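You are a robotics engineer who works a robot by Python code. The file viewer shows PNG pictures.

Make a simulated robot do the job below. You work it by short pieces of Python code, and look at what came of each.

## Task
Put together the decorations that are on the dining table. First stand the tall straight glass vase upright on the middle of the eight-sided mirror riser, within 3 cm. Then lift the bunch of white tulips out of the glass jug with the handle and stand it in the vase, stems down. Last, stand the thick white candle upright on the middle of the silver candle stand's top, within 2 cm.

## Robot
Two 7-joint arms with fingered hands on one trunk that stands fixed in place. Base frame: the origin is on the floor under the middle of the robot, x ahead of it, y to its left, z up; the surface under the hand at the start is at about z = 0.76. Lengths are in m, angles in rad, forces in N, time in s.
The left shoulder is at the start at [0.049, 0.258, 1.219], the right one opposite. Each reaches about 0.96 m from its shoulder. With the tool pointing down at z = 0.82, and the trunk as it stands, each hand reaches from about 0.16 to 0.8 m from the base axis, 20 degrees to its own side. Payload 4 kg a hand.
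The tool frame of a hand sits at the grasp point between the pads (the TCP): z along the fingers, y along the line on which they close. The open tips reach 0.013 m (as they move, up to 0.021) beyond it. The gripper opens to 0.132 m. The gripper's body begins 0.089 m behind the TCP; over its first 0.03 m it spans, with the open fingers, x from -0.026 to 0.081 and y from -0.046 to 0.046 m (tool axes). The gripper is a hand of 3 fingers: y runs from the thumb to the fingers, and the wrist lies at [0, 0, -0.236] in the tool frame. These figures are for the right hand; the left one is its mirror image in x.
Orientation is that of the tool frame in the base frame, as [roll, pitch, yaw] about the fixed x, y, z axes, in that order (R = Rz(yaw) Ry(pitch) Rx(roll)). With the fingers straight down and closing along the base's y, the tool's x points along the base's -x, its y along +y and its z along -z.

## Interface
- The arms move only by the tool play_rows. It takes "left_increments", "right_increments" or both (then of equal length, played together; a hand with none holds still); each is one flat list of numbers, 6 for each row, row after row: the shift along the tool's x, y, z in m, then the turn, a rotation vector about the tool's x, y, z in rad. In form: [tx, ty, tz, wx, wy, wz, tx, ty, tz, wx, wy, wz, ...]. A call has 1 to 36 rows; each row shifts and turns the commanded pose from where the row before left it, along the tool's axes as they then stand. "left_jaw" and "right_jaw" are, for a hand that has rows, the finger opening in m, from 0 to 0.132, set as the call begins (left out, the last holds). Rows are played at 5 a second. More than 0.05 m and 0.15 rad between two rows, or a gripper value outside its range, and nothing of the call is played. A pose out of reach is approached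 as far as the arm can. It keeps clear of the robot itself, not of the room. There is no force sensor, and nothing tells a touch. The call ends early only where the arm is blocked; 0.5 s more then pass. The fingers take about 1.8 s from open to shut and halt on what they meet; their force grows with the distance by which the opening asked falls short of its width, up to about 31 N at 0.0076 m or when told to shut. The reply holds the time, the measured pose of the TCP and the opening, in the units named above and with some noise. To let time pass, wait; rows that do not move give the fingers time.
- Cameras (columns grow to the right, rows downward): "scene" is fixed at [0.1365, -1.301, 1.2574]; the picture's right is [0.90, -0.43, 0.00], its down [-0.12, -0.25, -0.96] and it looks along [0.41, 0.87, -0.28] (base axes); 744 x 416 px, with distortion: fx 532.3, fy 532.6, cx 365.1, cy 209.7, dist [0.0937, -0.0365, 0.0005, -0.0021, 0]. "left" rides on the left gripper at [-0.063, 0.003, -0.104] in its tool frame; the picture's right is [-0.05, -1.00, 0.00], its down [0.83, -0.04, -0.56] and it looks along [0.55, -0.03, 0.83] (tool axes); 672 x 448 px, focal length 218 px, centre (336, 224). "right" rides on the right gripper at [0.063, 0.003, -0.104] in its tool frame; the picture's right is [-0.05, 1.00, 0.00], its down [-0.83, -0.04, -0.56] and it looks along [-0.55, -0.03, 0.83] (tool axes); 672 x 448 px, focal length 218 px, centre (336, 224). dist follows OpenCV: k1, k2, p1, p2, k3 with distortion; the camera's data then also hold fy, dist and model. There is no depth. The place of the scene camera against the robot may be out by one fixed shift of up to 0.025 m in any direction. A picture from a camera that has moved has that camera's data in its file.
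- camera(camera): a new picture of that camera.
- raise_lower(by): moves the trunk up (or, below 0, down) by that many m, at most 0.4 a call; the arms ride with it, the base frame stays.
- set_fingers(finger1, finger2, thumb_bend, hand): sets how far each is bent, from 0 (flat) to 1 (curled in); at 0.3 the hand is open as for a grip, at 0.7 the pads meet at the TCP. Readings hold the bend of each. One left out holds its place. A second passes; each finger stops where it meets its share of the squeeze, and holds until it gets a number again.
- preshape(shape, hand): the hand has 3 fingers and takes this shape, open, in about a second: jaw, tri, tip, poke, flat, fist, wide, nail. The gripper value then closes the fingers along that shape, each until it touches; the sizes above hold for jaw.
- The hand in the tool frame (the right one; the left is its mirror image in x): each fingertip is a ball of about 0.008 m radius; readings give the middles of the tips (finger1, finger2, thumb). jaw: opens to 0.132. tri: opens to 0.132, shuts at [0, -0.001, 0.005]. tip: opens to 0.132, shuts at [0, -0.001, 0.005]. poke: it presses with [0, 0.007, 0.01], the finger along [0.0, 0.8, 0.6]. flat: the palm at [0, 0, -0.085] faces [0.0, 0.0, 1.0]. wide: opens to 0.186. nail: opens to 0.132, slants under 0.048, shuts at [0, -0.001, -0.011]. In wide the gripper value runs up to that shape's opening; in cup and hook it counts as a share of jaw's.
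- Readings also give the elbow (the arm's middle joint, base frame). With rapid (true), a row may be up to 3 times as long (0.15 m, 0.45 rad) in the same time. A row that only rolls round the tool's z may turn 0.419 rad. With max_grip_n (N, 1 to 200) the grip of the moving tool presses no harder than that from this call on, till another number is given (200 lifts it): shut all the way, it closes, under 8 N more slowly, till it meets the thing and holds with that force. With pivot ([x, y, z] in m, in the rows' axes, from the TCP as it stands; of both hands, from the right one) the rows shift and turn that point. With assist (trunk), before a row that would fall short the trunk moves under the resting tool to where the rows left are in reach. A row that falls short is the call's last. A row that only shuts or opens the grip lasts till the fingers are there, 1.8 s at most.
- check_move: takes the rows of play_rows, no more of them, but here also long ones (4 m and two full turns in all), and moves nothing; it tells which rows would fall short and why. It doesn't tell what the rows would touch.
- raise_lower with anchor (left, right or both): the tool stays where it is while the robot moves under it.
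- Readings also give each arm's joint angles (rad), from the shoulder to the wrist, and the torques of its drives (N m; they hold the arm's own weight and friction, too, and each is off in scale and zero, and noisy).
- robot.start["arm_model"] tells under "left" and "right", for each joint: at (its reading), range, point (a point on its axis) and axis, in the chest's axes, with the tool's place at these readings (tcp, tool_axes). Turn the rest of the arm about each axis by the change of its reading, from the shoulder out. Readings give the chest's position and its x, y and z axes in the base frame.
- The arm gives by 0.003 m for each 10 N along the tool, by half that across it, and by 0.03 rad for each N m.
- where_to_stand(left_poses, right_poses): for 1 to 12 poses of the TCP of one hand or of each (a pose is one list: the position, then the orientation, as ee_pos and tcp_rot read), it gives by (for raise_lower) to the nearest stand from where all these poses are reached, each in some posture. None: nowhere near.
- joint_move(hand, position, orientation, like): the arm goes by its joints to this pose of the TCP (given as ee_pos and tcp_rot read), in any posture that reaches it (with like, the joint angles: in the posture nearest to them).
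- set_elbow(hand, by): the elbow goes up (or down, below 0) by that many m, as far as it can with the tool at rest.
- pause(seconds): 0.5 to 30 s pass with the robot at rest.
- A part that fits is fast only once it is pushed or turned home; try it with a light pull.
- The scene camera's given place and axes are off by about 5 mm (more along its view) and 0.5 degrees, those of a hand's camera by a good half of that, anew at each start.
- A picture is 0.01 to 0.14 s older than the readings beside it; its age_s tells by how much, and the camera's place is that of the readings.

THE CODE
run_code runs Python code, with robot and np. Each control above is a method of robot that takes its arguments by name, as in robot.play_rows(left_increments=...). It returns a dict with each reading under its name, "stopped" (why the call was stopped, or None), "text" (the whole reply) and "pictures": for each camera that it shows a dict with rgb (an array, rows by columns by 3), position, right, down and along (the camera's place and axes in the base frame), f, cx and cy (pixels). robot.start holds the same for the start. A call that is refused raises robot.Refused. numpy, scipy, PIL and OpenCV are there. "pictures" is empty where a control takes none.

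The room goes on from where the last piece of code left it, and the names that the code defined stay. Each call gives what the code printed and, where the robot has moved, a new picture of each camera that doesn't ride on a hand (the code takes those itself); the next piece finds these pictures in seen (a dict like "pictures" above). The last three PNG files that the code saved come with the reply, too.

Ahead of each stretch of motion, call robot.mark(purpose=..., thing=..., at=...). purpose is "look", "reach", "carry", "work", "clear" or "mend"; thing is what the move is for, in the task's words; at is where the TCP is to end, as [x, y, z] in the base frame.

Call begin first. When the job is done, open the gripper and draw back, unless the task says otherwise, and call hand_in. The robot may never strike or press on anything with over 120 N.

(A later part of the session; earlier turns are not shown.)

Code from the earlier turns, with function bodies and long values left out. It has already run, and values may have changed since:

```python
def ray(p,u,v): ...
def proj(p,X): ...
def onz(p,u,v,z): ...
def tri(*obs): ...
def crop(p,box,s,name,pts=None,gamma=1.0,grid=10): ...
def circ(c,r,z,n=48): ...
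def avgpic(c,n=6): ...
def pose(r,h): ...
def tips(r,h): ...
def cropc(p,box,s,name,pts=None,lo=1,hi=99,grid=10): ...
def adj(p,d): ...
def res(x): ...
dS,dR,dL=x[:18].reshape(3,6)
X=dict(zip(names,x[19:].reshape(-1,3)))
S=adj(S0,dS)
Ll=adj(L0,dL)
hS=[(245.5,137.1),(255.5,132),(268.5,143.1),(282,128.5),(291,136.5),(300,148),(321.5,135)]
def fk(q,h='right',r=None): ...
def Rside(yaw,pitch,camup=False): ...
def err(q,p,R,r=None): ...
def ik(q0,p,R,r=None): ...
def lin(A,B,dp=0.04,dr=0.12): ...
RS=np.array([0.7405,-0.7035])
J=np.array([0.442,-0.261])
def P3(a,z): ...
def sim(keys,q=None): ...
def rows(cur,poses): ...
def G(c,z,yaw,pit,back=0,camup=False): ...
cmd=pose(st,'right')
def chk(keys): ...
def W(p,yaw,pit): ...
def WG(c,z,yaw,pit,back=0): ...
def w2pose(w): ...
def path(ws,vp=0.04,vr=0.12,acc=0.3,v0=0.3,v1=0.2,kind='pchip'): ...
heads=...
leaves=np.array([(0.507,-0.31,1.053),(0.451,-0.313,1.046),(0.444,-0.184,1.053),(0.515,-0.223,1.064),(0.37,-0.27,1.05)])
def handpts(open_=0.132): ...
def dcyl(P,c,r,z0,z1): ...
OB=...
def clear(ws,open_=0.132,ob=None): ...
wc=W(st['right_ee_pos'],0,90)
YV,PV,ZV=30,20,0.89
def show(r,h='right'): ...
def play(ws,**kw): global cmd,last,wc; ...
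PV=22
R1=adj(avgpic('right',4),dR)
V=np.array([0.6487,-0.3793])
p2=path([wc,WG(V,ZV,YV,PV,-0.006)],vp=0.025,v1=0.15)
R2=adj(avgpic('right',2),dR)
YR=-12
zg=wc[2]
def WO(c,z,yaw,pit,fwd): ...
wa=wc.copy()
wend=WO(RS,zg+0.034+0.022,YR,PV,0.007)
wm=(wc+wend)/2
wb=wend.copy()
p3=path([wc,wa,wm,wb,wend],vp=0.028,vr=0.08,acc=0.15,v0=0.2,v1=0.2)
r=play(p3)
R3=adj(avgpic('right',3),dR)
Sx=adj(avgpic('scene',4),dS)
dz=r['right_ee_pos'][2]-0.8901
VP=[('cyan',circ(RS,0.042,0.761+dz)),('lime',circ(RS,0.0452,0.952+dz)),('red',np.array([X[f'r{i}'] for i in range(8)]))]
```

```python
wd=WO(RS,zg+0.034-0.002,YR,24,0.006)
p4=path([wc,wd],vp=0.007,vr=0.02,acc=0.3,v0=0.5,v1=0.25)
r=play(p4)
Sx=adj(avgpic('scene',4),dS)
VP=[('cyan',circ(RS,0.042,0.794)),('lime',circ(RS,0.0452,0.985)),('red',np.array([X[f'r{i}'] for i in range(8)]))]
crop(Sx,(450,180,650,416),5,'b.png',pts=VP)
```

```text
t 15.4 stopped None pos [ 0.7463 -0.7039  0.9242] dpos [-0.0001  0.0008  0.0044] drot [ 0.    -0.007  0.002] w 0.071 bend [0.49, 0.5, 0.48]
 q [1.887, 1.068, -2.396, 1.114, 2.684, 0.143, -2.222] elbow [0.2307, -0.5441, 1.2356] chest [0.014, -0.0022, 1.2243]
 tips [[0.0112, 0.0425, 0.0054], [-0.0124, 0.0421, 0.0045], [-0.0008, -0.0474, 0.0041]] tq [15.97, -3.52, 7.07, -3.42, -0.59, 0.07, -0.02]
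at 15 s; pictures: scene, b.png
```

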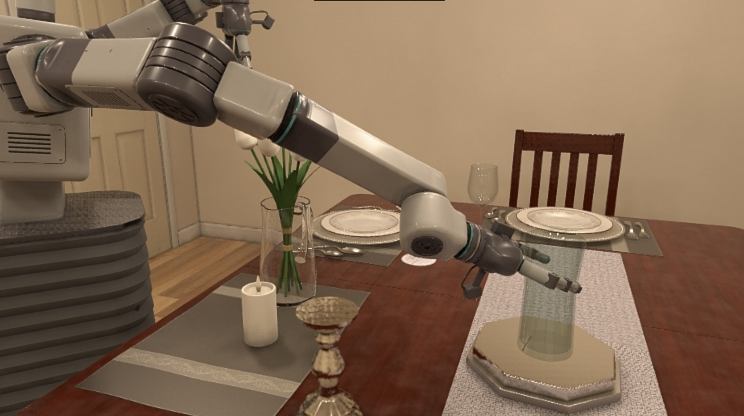

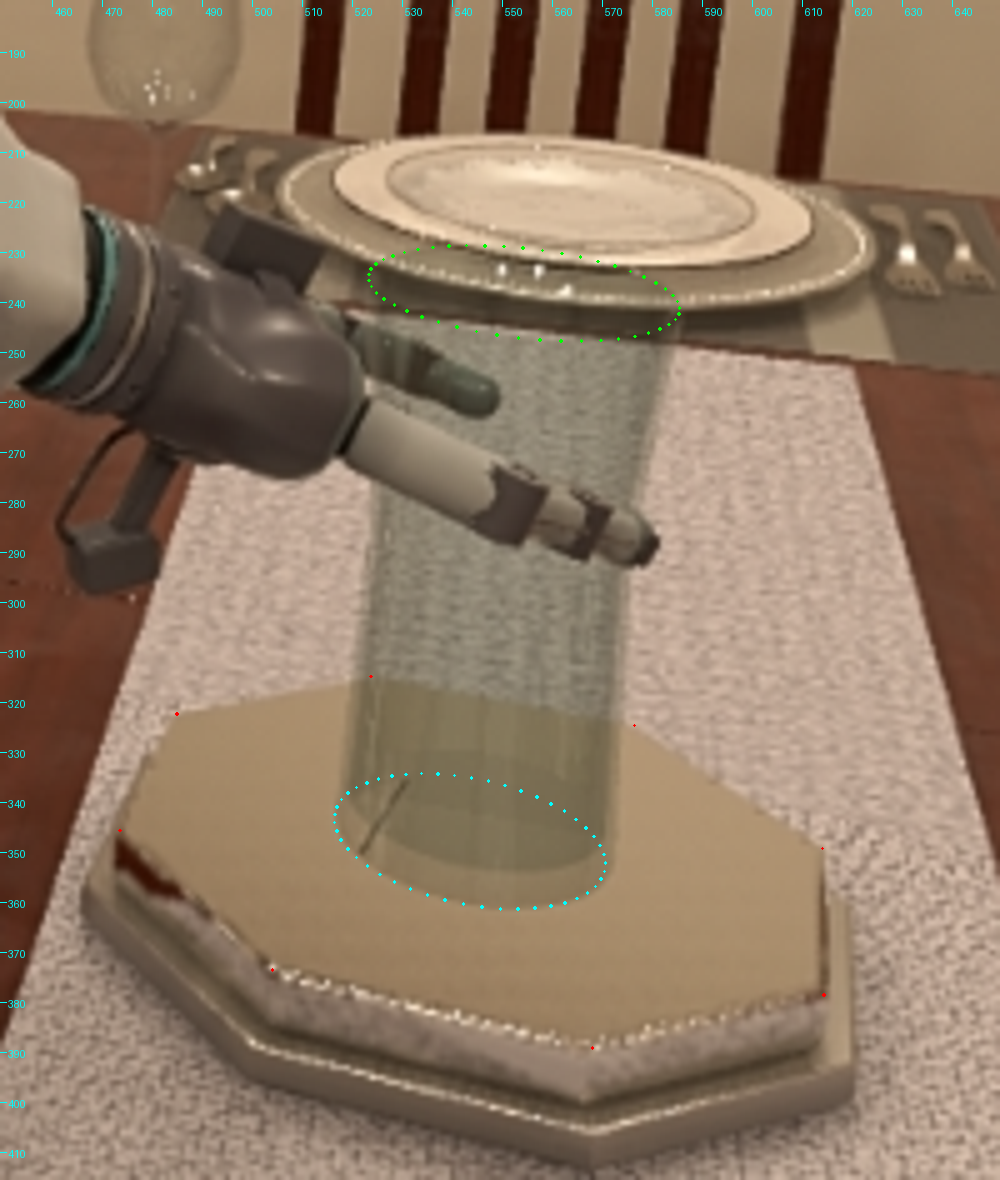

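```python
OB['vase']=lambda P:dcyl(P,RS,0.044,0.79,0.985)
YT,PT,ZT=60,15,0.992
w_back=W(wc[:3]-0.075*Rside(YR,24)[:,2],YR,24)
w_pre=WG(J,ZT,YT,PT,0.135)
p5a=path([wc,w_back],vp=0.025,v0=0.2,v1=1)
p5=path([wc,w_back,W((0.59,-0.64,1.0),2,21),W((0.44,-0.49,1.03),38,17),w_pre],vp=0.035,vr=0.11,v0=0.2,acc=0.15)
print(len(p5),clear(p5));print(p5.round(3))
p6=path([w_pre,WG(J,ZT,YT,PT,-0.003)],vp=0.025)
print(clear(p6))
keys=[w2pose(w) for w in p5]+[G(J,ZT,YT,PT),G(J,ZT+0.23,YT,PT),G(RS,ZT+0.25,-5,PT),G(RS,ZT+0.04,-5,PT),G(RS,ZT+0.04,-5,PT,0.13)]
r=chk(keys)
```

```text
20 {'heads': (0.046, 15), 'leaves': (0.065, 19), 'jug': (0.094, 19), 'candle': (0.096, 19), 'stand': (0.044, 9), 'vase': (0.018, 1)}
[[  0.738  -0.704   0.923 -12.     24.   ]
 [  0.725  -0.702   0.929 -12.     24.   ]
 [  0.707  -0.698   0.937 -12.     24.   ]
 [  0.686  -0.692   0.947 -12.     24.   ]
 [  0.661  -0.683   0.961 -11.067  23.772]
 [  0.634  -0.67    0.977  -7.207  22.866]
 [  0.609  -0.653   0.992  -1.814  21.7  ]
 [  0.582  -0.634   1.002   3.558  20.76 ]
 [  0.555  -0.613   1.01    8.925  20.025]
 [  0.53   -0.591   1.016  14.536  19.359]
 [  0.506  -0.567   1.022  20.32   18.739]
 [  0.482  -0.543   1.026  26.223  18.147]
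 [  0.46   -0.517   1.029  32.193  17.567]
 [  0.439  -0.489   1.03   38.168  16.983]
 [  0.421  -0.461   1.03   43.954  16.423]
 [  0.406  -0.435   1.03   48.905  15.964]
 [  0.395  -0.413   1.029  52.95   15.603]
 [  0.386  -0.396   1.028  56.134  15.326]
 [  0.38   -0.383   1.028  58.479  15.127]
 [  0.377  -0.374   1.027  60.     15.   ]]
{'heads': (0.022, 7), 'leaves': (0.015, 7), 'jug': (0.011, 7), 'candle': (0.067, 5), 'stand': (0.133, 0), 'vase': (0.361, 0)}
right hand would fall short: row 4, 5, 6, 7, 8, 9, 10, 11, 12, 13, 14, 15, 16, 17 (row 4: joint 3, 5 at its end (1 is at the shoulder); short by 0.026 m and 0.0 rad; another posture of the arm reaches the last pose; with assist the robot looks for a place from which the rows are in reach)
right fingertips at the last pose, as now bent (base frame): [[0.619, -0.649, 1.055], [0.626, -0.651, 1.078], [0.614, -0.739, 1.067]]
at 15 s; pictures: scene
```

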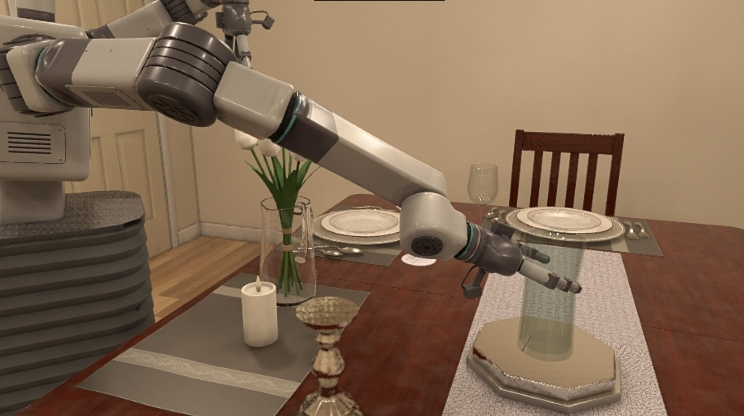

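```python
def tryp(ps,extra=[]):
    r=robot.check_move(right_increments=rows(cmd,[w2pose(w) for w in ps]+extra));return r['text'].split('\n')[0]
ex=[G(J,ZT,YT,PT),G(J,ZT+0.23,YT,PT),G(RS,ZT+0.25,-5,PT),G(RS,ZT+0.04,-5,PT),G(RS,ZT+0.04,-5,PT,0.13)]
for y1,pp1,z1,y2,pp2,z2 in [(0,24,0.965,18,22,1.02),(5,26,0.97,22,24,1.03),(-3,28,0.975,15,26,1.03),(10,24,0.97,25,20,1.02),(0,20,0.98,18,16,1.04)]:
    b=WO(RS,z1,y1,pp1,-0.06)
    p5=path([wc,b,W((0.59,-0.64,z2),y2,pp2),W((0.45,-0.50,1.035),44,18),w_pre],vp=0.035,vr=0.11,v0=0.2,acc=0.15)
    print((y1,pp1,z1,y2,pp2,z2),len(p5),clear(p5),'\n   ',tryp(p5,ex))
```

```text
(0, 24, 0.965, 18, 22, 1.02) 21 {'heads': (0.046, 16), 'leaves': (0.065, 20), 'jug': (0.094, 20), 'candle': (0.096, 20), 'stand': (0.06, 12), 'vase': (0.016, 1)} 
    every row is in reach
(5, 26, 0.97, 22, 24, 1.03) 21 {'heads': (0.046, 16), 'leaves': (0.065, 20), 'jug': (0.094, 20), 'candle': (0.096, 20), 'stand': (0.061, 12), 'vase': (0.014, 2)} 
    every row is in reach
(-3, 28, 0.975, 15, 26, 1.03) 21 {'heads': (0.047, 16), 'leaves': (0.065, 20), 'jug': (0.094, 20), 'candle': (0.096, 20), 'stand': (0.062, 13), 'vase': (0.016, 1)} 
    right hand would fall short: row 4, 5, 6, 7, 8 (row 4: joint 3, 5 at its end (1 is at the shoulder); short by 0.02 m and 0.035 rad; another posture of the arm reaches the last pose; with assist the robot looks for a place from which the rows are in reach)
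(10, 24, 0.97, 25, 20, 1.02) 22 {'heads': (0.046, 17), 'leaves': (0.065, 21), 'jug': (0.094, 21), 'candle': (0.096, 21), 'stand': (0.058, 12), 'vase': (0.011, 2)} 
    every row is in reach
(0, 20, 0.98, 18, 16, 1.04) 21 {'heads': (0.047, 16), 'leaves': (0.065, 20), 'jug': (0.094, 20), 'candle': (0.096, 20), 'stand': (0.06, 12), 'vase': (0.016, 1)} 
    every row is in reach
at 15 s; pictures: scene
```

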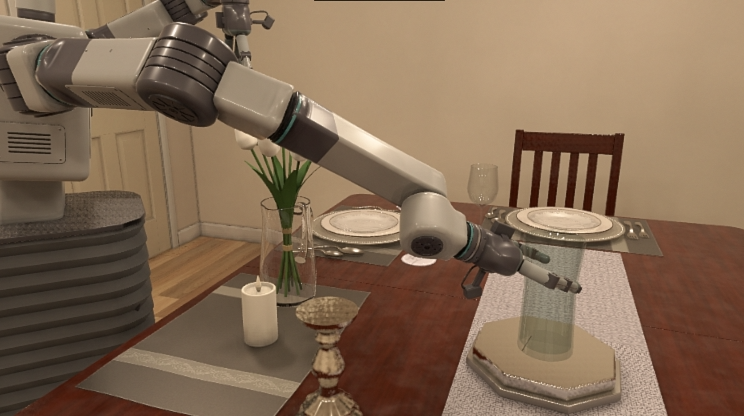

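```python
b=WO(RS,0.968,3,24,-0.064)
p5=path([wc,b,W((0.59,-0.65,1.025),20,22),W((0.45,-0.505,1.038),44,18),w_pre],vp=0.035,vr=0.11,v0=0.2,acc=0.12)
t=tryp(p5,ex);print(len(p5),clear(p5),t)
assert t.startswith('every')
robot.mark(purpose='clear',thing='tall straight glass vase',at=[float(v) for v in b[:3]])
r=play([wc],right_jaw=0.132)
assert r['right_gripper_width']>0.125
robot.mark(purpose='reach',thing='bunch of white tulips',at=[float(J[0]),float(J[1]),ZT])
r=play(p5)
R4=adj(avgpic('right',4),dR);Sx=adj(avgpic('scene',4),dS);L4=adj(avgpic('left',4),dL)
JP=[('cyan',circ(J,0.05,0.965)),('red',heads),('blue',leaves),('yellow',np.array([P3(J,z) for z in np.arange(0.77,1.1,0.01)]))]
crop(R4,(0,0,672,448),2,'a.png',pts=JP,grid=50)
crop(Sx,(450,180,650,416),5,'b.png',pts=VP)
```

```text
22 {'heads': (0.046, 17), 'leaves': (0.065, 21), 'jug': (0.094, 21), 'candle': (0.096, 21), 'stand': (0.062, 11), 'vase': (0.015, 1)} every row is in reach
t 17.2 stopped None pos [ 0.7445 -0.7034  0.9211] dpos [-0.0019  0.0013  0.0013] drot [ 0.001 -0.003  0.004] w 0.1317 bend [0.3, 0.3, 0.3]
 q [1.885, 1.068, -2.4, 1.115, 2.686, 0.143, -2.222] elbow [0.2308, -0.5409, 1.2337] chest [0.0141, -0.0022, 1.2242]
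 tips [[0.012, 0.0734, 0.0055], [-0.0117, 0.0743, 0.0053], [0.0003, -0.0748, 0.0031]] tq [17.41, -3.73, 7.38, -4.04, -0.64, 0.57, 0.04]
t 22.7 stopped None pos [ 0.374  -0.3736  1.0265] dpos [-0.0028  0.0003 -0.0004] drot [ 0.     0.004 -0.001] w 0.1317 bend [0.3, 0.3, 0.29]
 q [2.213, 2.307, -2.063, 2.285, 2.431, -1.086, -2.805] elbow [-0.1227, -0.5282, 1.1014] chest [0.0114, -0.0022, 1.2225]
 tips [[0.012, 0.0734, 0.0055], [-0.0124, 0.0737, 0.0064], [0.0003, -0.0748, 0.0031]] tq [0.41, -7.81, 8.54, 2.43, 0.39, 0.34, -0.02]
at 23 s; pictures: scene, a.png, b.png
```

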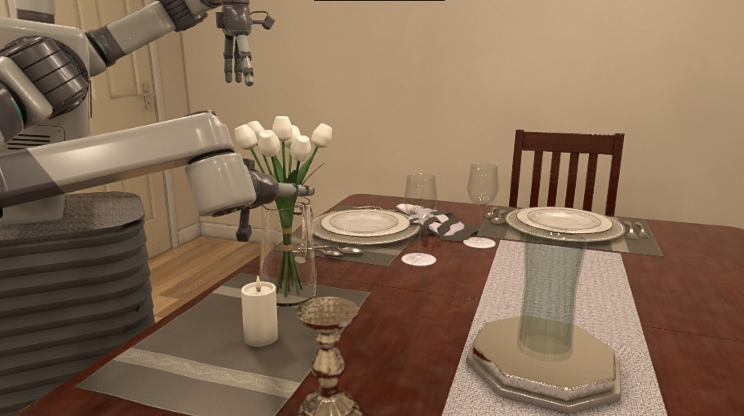

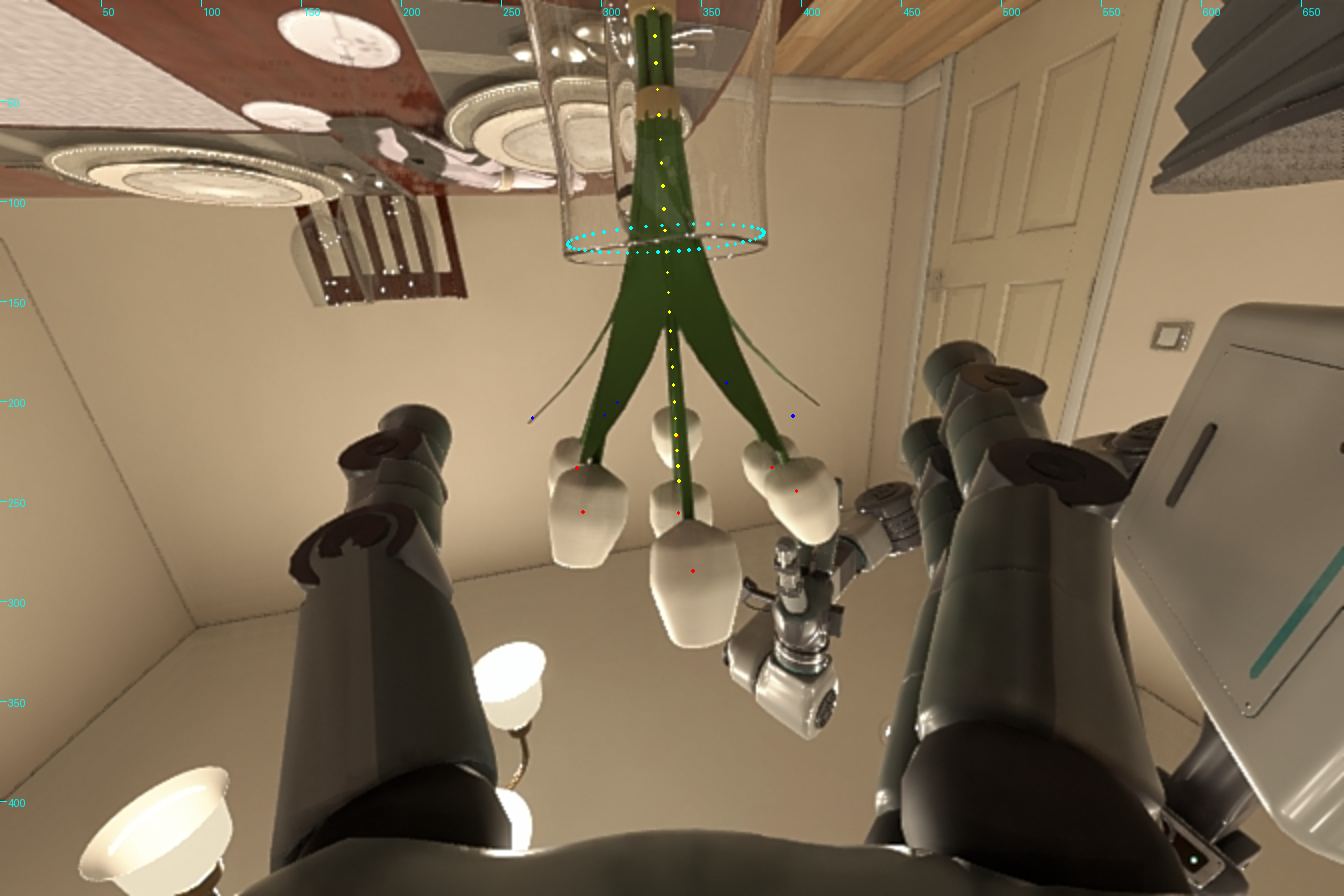

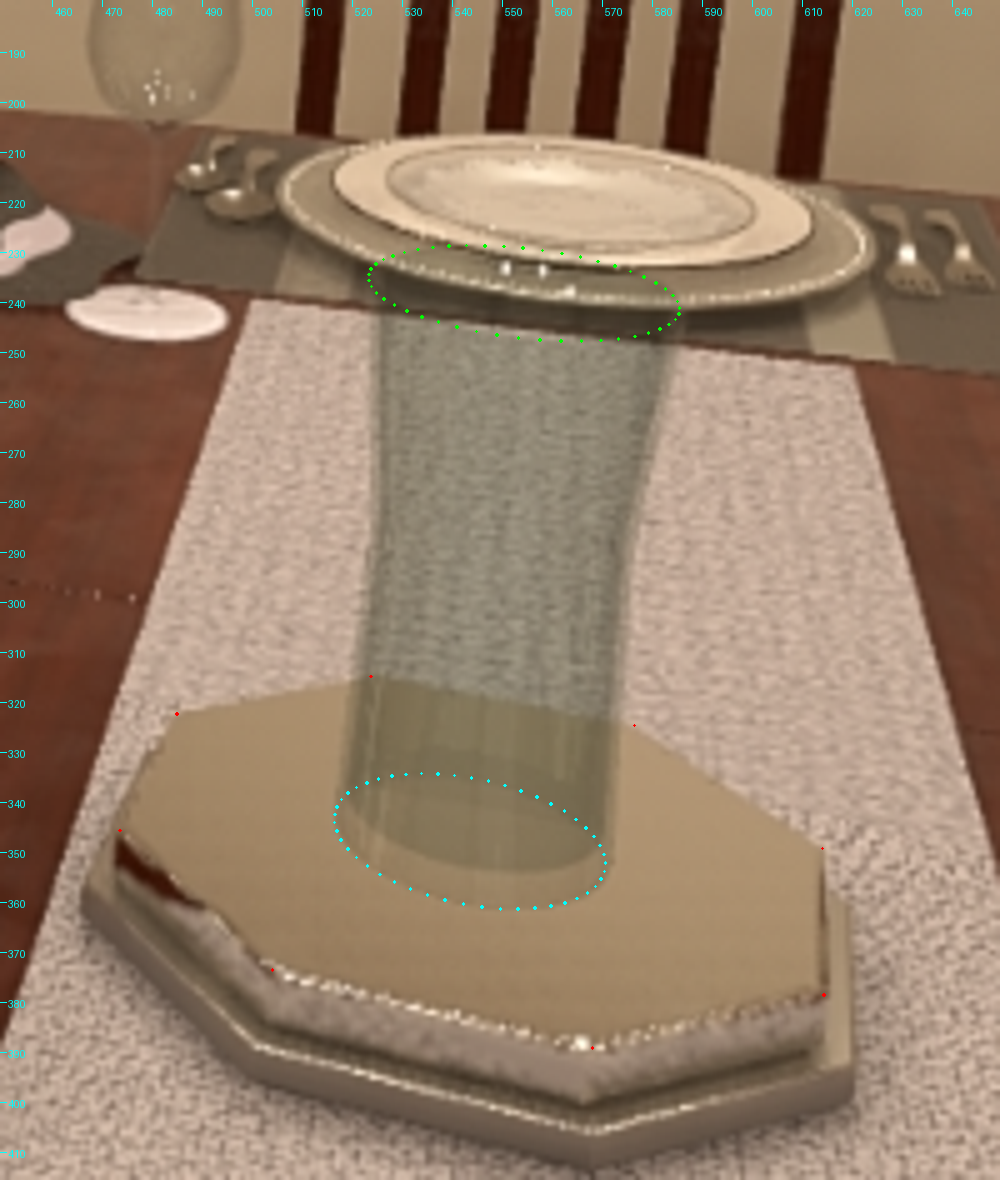

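```python
print('tie1',tri((S,286.7,230.5),(Ll,451,109),(R4,328.3,50)),tri((Ll,451,109),(R4,328.3,50)))
hR4=[(397,250),(383,233),(347,290),(339,257),(337.5,217),(293,258),(288,235)]
hL2=[(496,198),(472,173),(592,189),(573,140),(498,81),(625,119),(625,17)]
for a,b_,c in zip(hS,hL2,hR4):
    P,e=tri((S,*a),(Ll,*b_),(R4,*c));print(P.round(3),np.round(e,4))
JP=[('cyan',circ(J,0.051,0.970))]
crop(R4,(260,20,420,240),5,'a.png',pts=JP,gamma=0.7)
crop(S,(240,170,330,310),7,'b.png',pts=JP)
ZT=0.996
for yr,pt in [(-5,15),(5,15),(15,15)]:
    pa=path([wc,WG(J,ZT,YT,PT,-0.004)],vp=0.04)
    pb=path([pa[-1],WG(J,ZT+0.22,YT,PT),W((0.58,-0.50,ZT+0.27),30,pt),WG(RS,ZT+0.245,yr,pt)],vp=0.048,vr=0.14,acc=1)
    print(yr,len(pa)+len(pb),tryp(list(pa)+list(pb),[G(RS,ZT+0.15,yr,pt),G(RS,ZT+0.04,yr,pt),G(RS,ZT+0.04,yr,pt,0.06),G(RS,ZT+0.04,yr,pt,0.13)]))
```

```text
tie1 (array([ 0.44296789, -0.25773482,  0.90397434]), [0.000820183430915278, 0.0012090072704963382, 0.0013764942818392891]) (array([ 0.44288237, -0.2580421 ,  0.90322528]), [0.0011600973505615428, 0.0011600973505614316])
[ 0.375 -0.241  1.105] [0.0021 0.0027 0.0035]
[ 0.404 -0.2    1.107] [0.0011 0.001  0.0021]
[ 0.391 -0.337  1.105] [0.0009 0.0018 0.0024]
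[ 0.441 -0.266  1.12 ] [0.0005 0.0007 0.0005]
[ 0.479 -0.199  1.093] [0.0007 0.0001 0.0007]
[ 0.455 -0.331  1.092] [0.0019 0.0022 0.0021]
[ 0.522 -0.267  1.103] [0.0007 0.0008 0.0009]
-5 23 every row is in reach
5 23 every row is in reach
15 23 every row is in reach
at 23 s; pictures: scene, a.png, b.png
```

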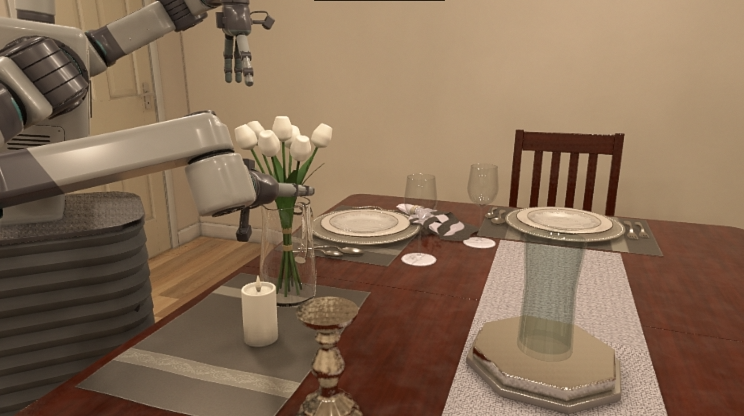

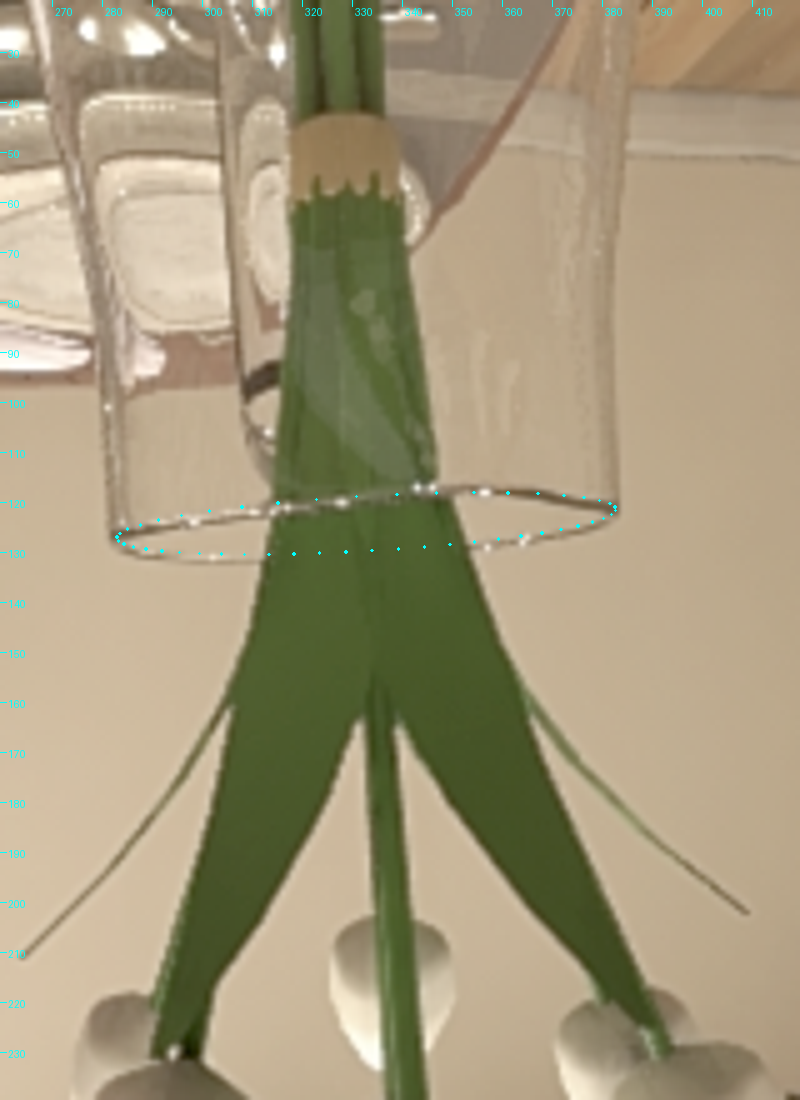

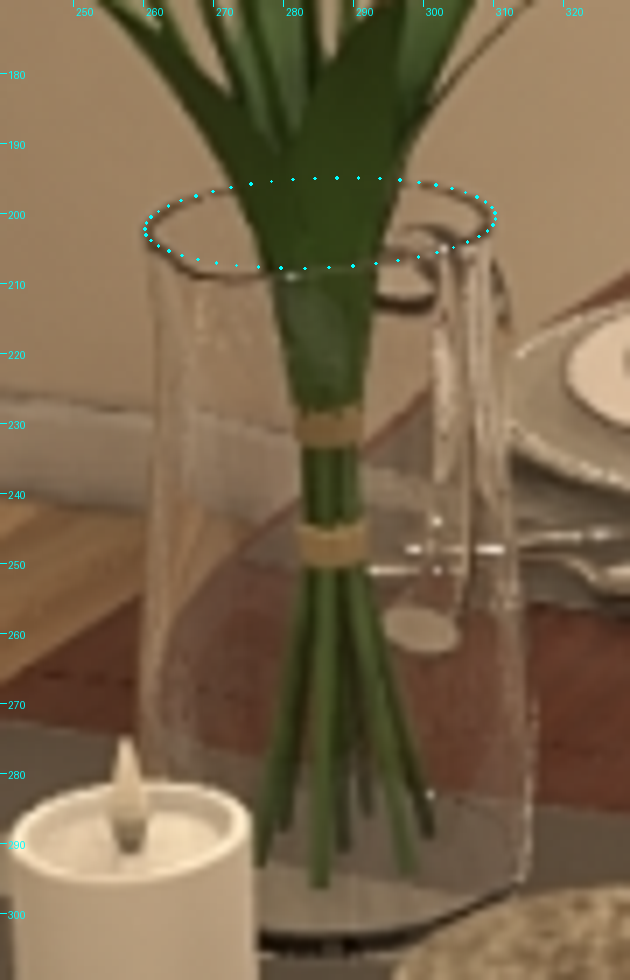

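```python
B=np.array([0.4415,-0.261])
OB['jug']=lambda P:dcyl(P,J,0.052,0.76,0.971)
wg=WO(B,ZT,YT,PT,0.004)
p6=path([wc,wg],vp=0.025,v1=0.15)
print(clear(p6))
r=play(p6)
print('lowest tip',tips(r,'right').round(4))
assert tips(r,'right')[:,2].min()-0.008>0.9725
r=play([wc],right_jaw=0.0,max_grip_n=15)
R5=adj(avgpic('right',3),dR);Sx=adj(avgpic('scene',4),dS);L5=adj(avgpic('left',4),dL)
JP=[('cyan',circ(J,0.051,0.970)),('red',heads),('yellow',np.array([P3(B,z) for z in np.arange(0.77,1.1,0.01)]))]
crop(R5,(0,0,672,448),2,'a.png',pts=JP,grid=50,gamma=0.8)
crop(Sx,(200,100,400,330),5,'b.png',pts=JP)
crop(L5,(330,0,672,300),3,'c.png',pts=JP,grid=20)
```

```text
{'heads': (0.018, 7), 'leaves': (0.01, 7), 'jug': (0.014, 7), 'candle': (0.072, 7), 'stand': (0.133, 0), 'vase': (0.361, 0)}
t 24.7 stopped None pos [ 0.4403 -0.2569  0.9983] dpos [-0.0032  0.0006  0.0023] drot [0.    0.004 0.001] w 0.1317 bend [0.3, 0.3, 0.29]
 q [2.302, 1.974, -2.398, 2.375, 2.334, -0.6, -2.749] elbow [-0.0297, -0.5812, 1.1328] chest [0.0135, -0.0031, 1.2208]
 tips [[0.012, 0.0734, 0.0055], [-0.0124, 0.0737, 0.0064], [0.0003, -0.0748, 0.0031]] tq [3.76, -7.39, 8.37, 3.38, 0.03, 0.32, 0.02]
lowest tip [[ 0.3778 -0.2183  0.9855]
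 [ 0.3812 -0.2119  1.0089]
 [ 0.5066 -0.2917  0.9969]]
t 27.6 stopped None pos [ 0.4401 -0.2572  0.9982] dpos [-0.0034  0.0003  0.0022] drot [ 0.     0.004 -0.001] w 0.0731 bend [0.53, 0.47, 0.45]
 q [2.3, 1.976, -2.396, 2.375, 2.334, -0.6, -2.749] elbow [-0.0325, -0.5783, 1.1355] chest [0.0134, -0.0031, 1.2207]
 tips [[0.0117, 0.0367, 0.0052], [-0.0119, 0.0442, 0.0054], [-0.0001, -0.0525, 0.0049]] tq [4.51, -7.47, 8.43, 2.73, 0.12, 0.34, 0.03]
at 28 s; pictures: scene, a.png, b.png, c.png
```

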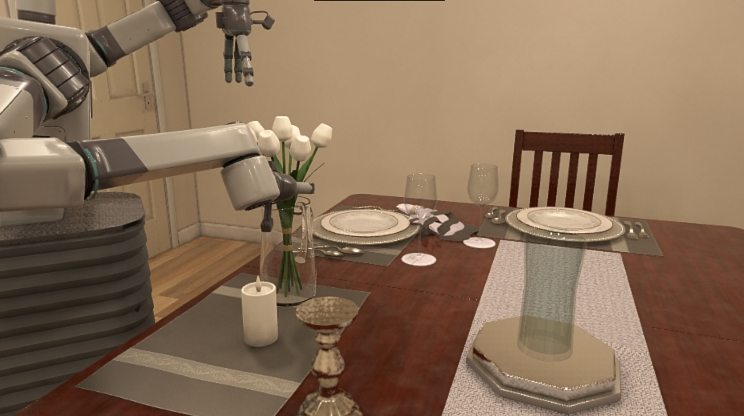

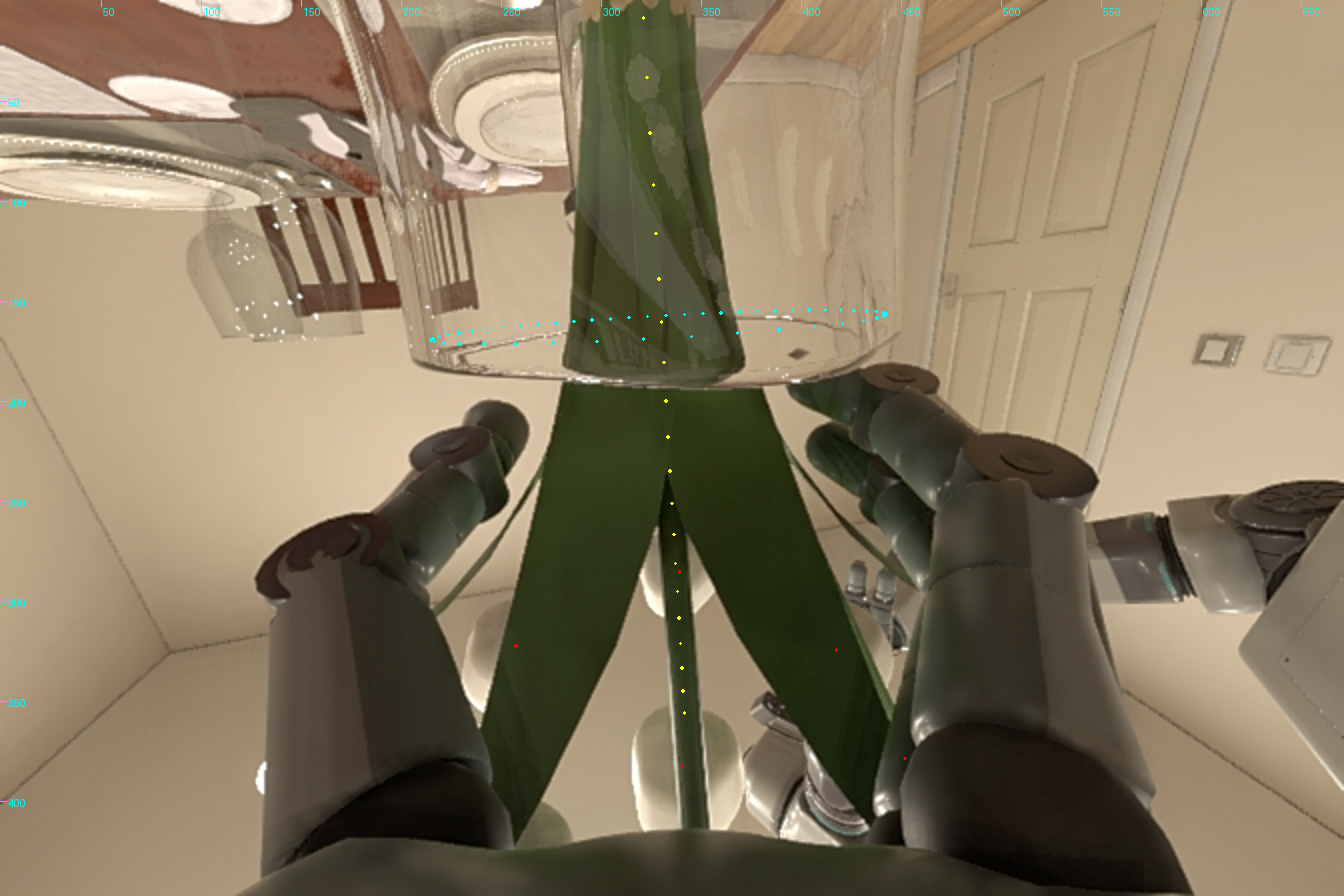

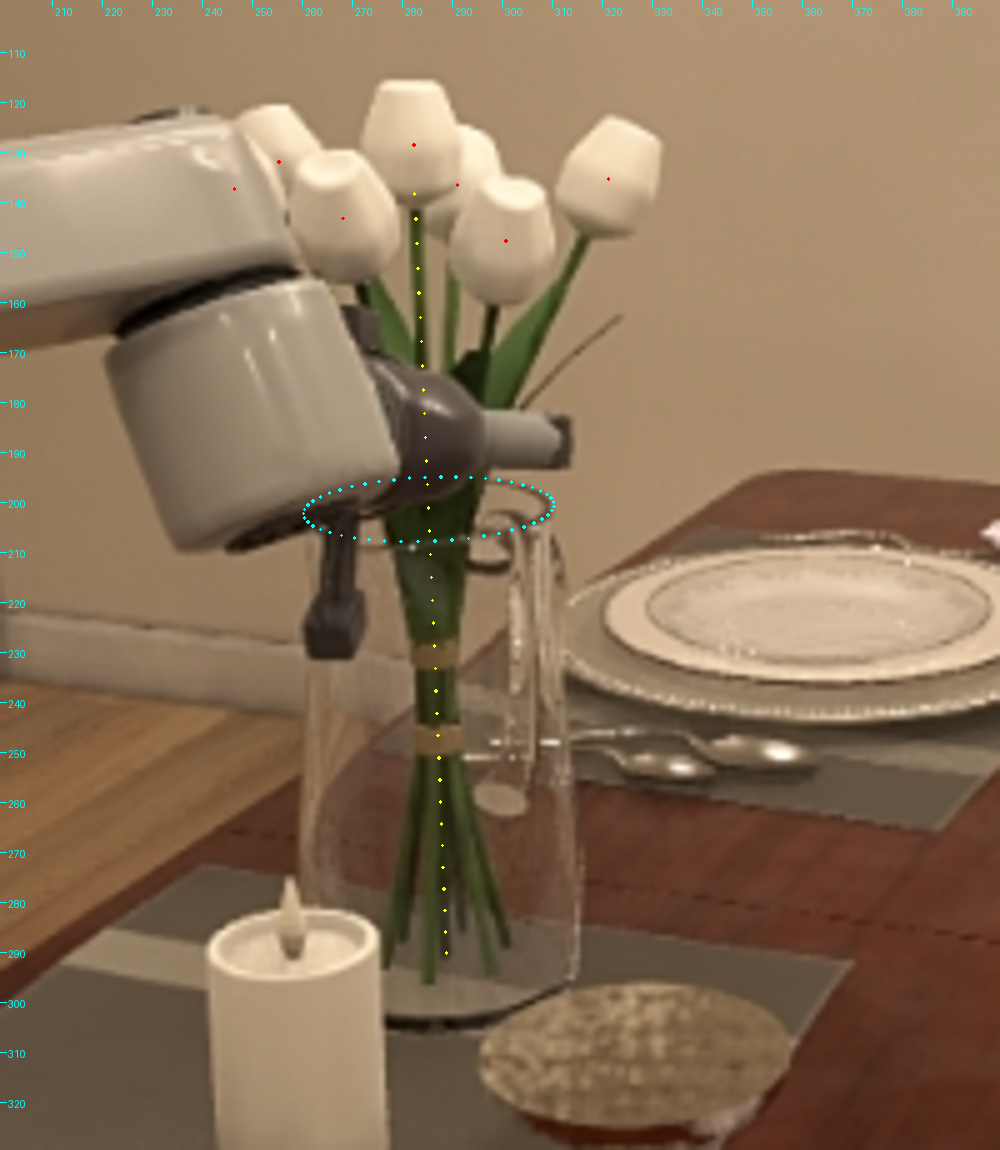

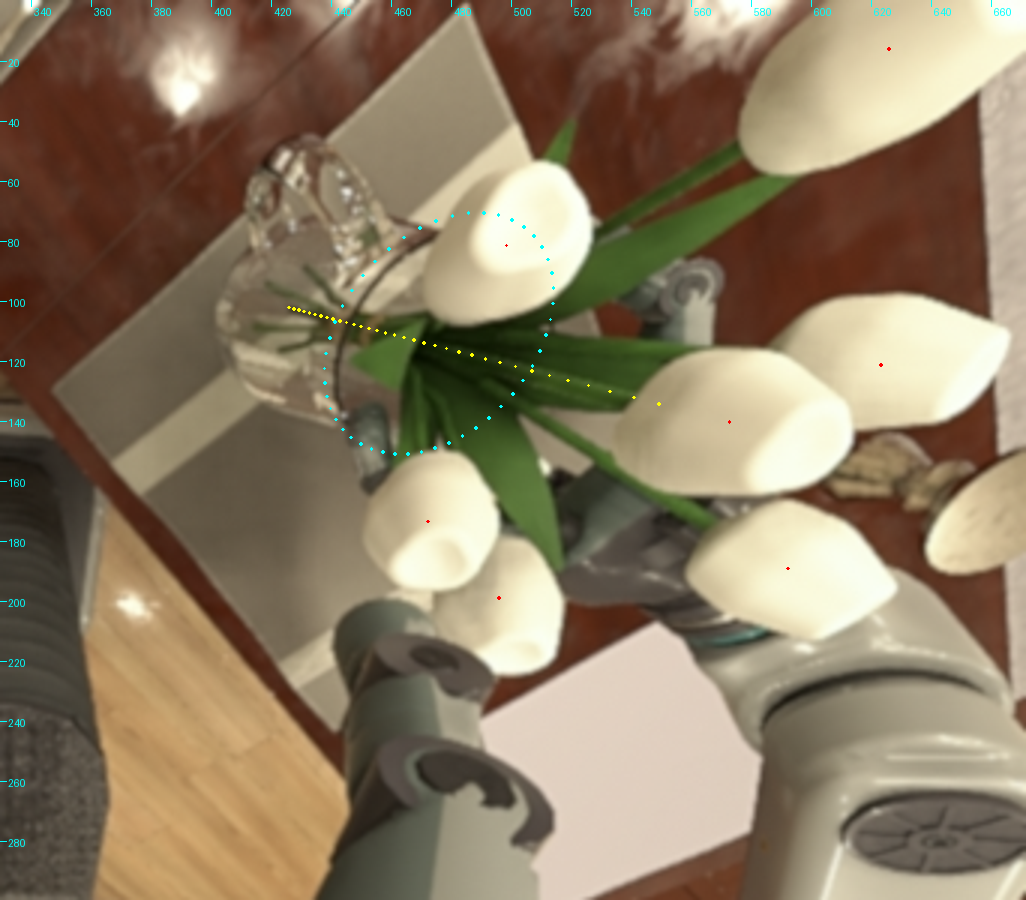

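```python
w1=wc.copy();w1[2]+=0.12
p7=path([wc,w1],vp=0.02,acc=0.15,v0=0.2,v1=0.3)
print(tryp(p7))
robot.mark(purpose='carry',thing='bunch of white tulips',at=[float(RS[0]),float(RS[1]),ZT+0.037])
pg=pose(r,'right')
r=play(p7)
def moved(P,r):
    p,R=pose(r,'right');return (np.atleast_2d(P)-pg[0])@pg[1]@R.T+p
axis=np.array([P3(B,z) for z in np.arange(0.77,1.1,0.01)])
R6=adj(avgpic('right',3),dR);Sx=adj(avgpic('scene',4),dS);L6=adj(avgpic('left',4),dL)
JP=[('cyan',circ(J,0.051,0.970)),('red',moved(heads,r)),('yellow',moved(axis,r))]
crop(R6,(0,0,672,448),2,'a.png',pts=JP,grid=50,gamma=0.8)
crop(Sx,(200,40,400,330),4,'b.png',pts=JP)
crop(L6,(330,0,672,300),3,'c.png',pts=JP,grid=20)
```

```text
every row is in reach
t 30.1 stopped None pos [ 0.4412 -0.2574  1.1174] dpos [-0.0023  0.0001  0.0014] drot [ 0.002  0.004 -0.001] w 0.0272 bend [0.72, 0.64, 0.59]
 q [2.276, 1.986, -2.032, 2.485, 2.306, -0.702, -2.386] elbow [-0.0332, -0.5793, 1.1424] chest [0.0134, -0.0031, 1.2207]
 tips [[0.0126, 0.0053, 0.0028], [-0.0115, 0.0185, 0.0029], [0.0, -0.0225, 0.0017]] tq [4.67, -7.22, 8.24, 0.53, -0.08, 0.72, 0.0]
at 30 s; pictures: scene, a.png, b.png, c.png
```

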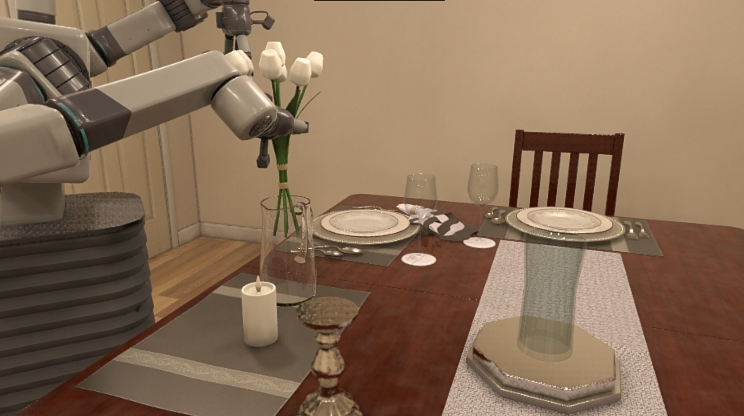

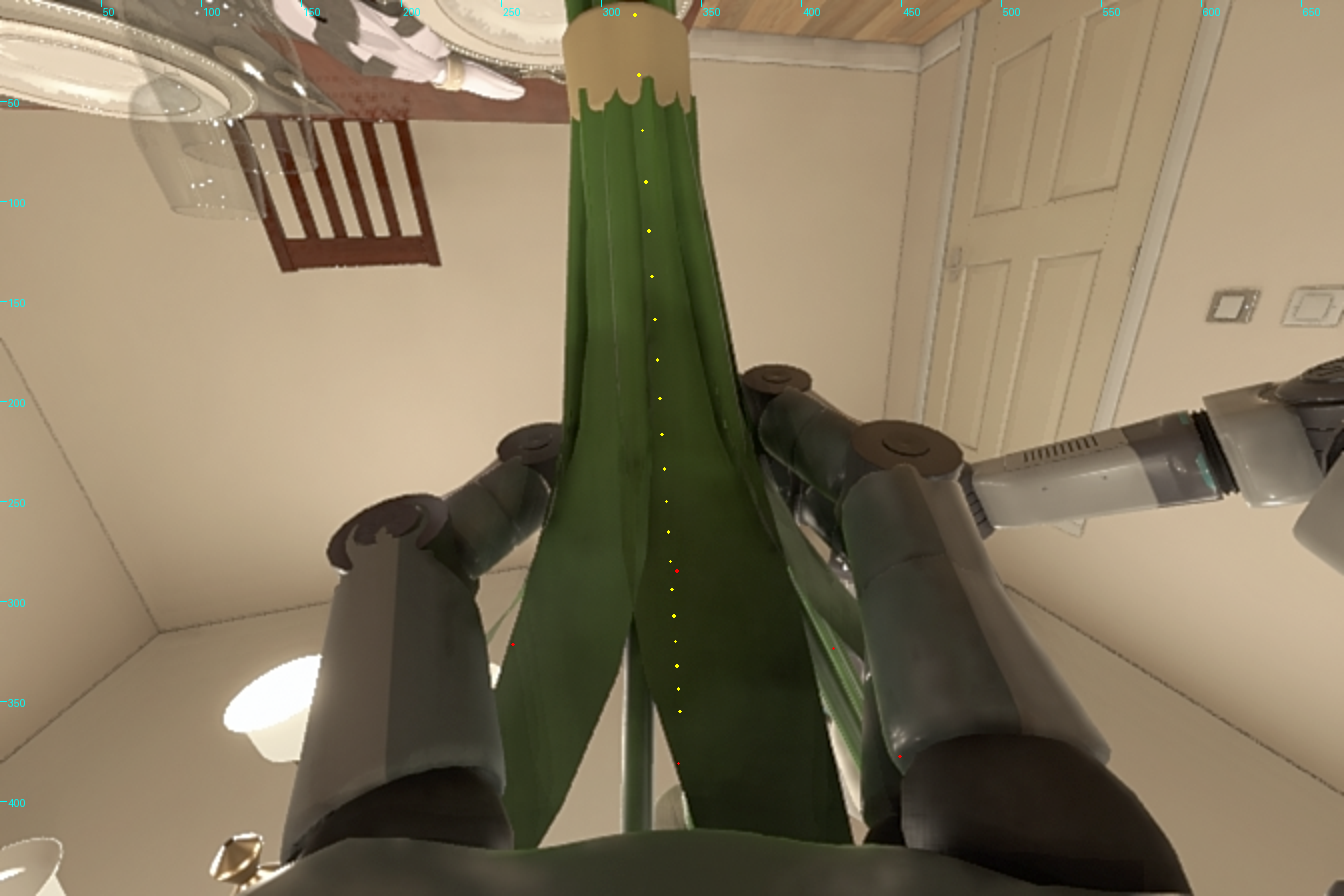

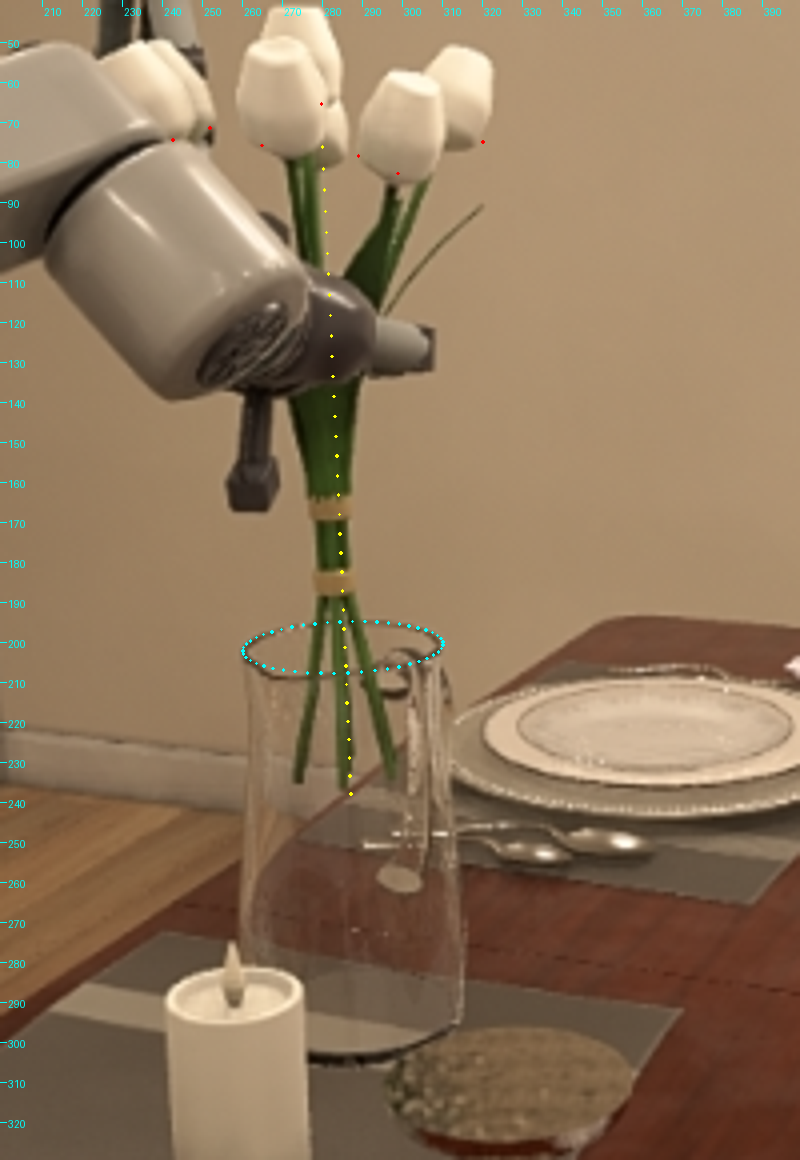

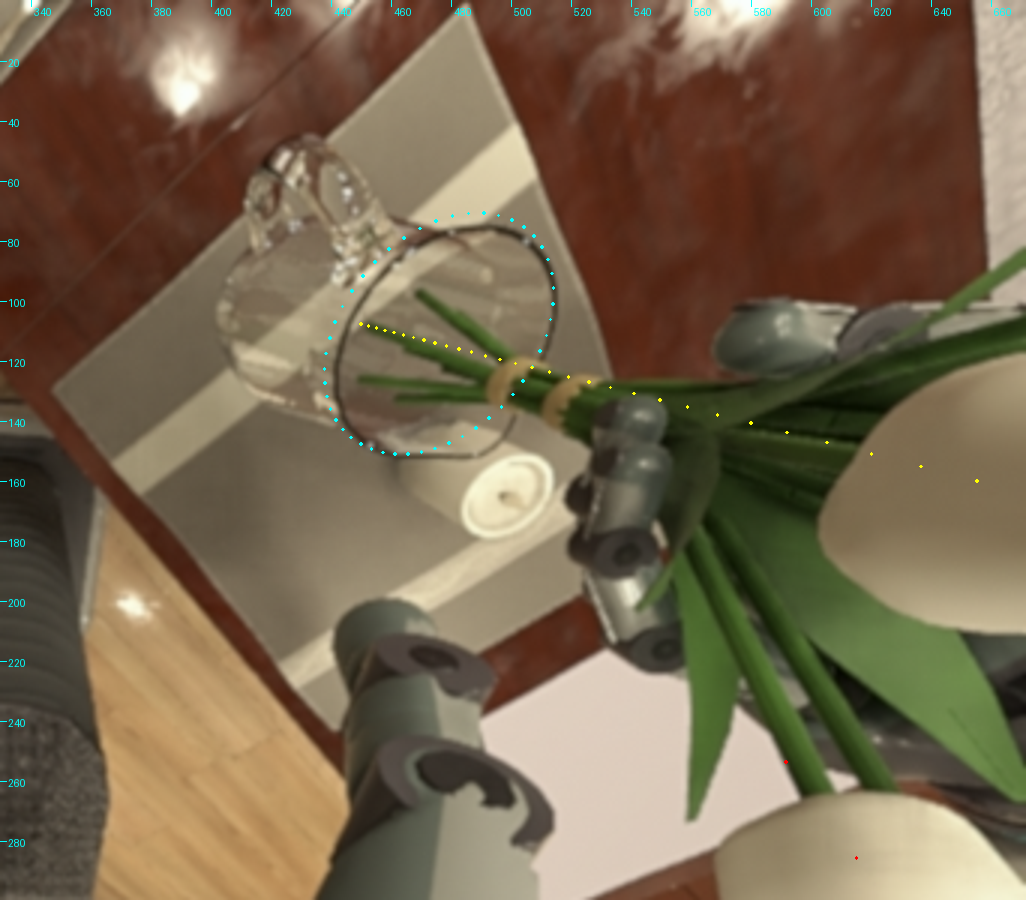

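```python
S6=Sx
crop(L6,(435,80,545,160),11,'a.png',gamma=0.8)
crop(S6,(245,150,325,250),10,'b.png',gamma=0.8)
print(tri((S6,281.6,166.2),(L6,517,133),(R6,313,32)),tri((S6,282.6,184.8),(L6,499.5,126)))
print(tri((L6,517,133),(R6,313,32)))
```

```text
(array([ 0.43342673, -0.27536404,  1.0453819 ]), [0.0014121648923503094, 0.0014008052303950051, 0.0019943184325098675]) (array([ 0.43356724, -0.27593629,  1.0087331 ]), [0.0005056728450690609, 0.0005056728450690977])
(array([ 0.43361198, -0.27586219,  1.04426054]), [0.0014527722313972013, 0.0014527722313973398])
at 30 s; pictures: a.png, b.png
```

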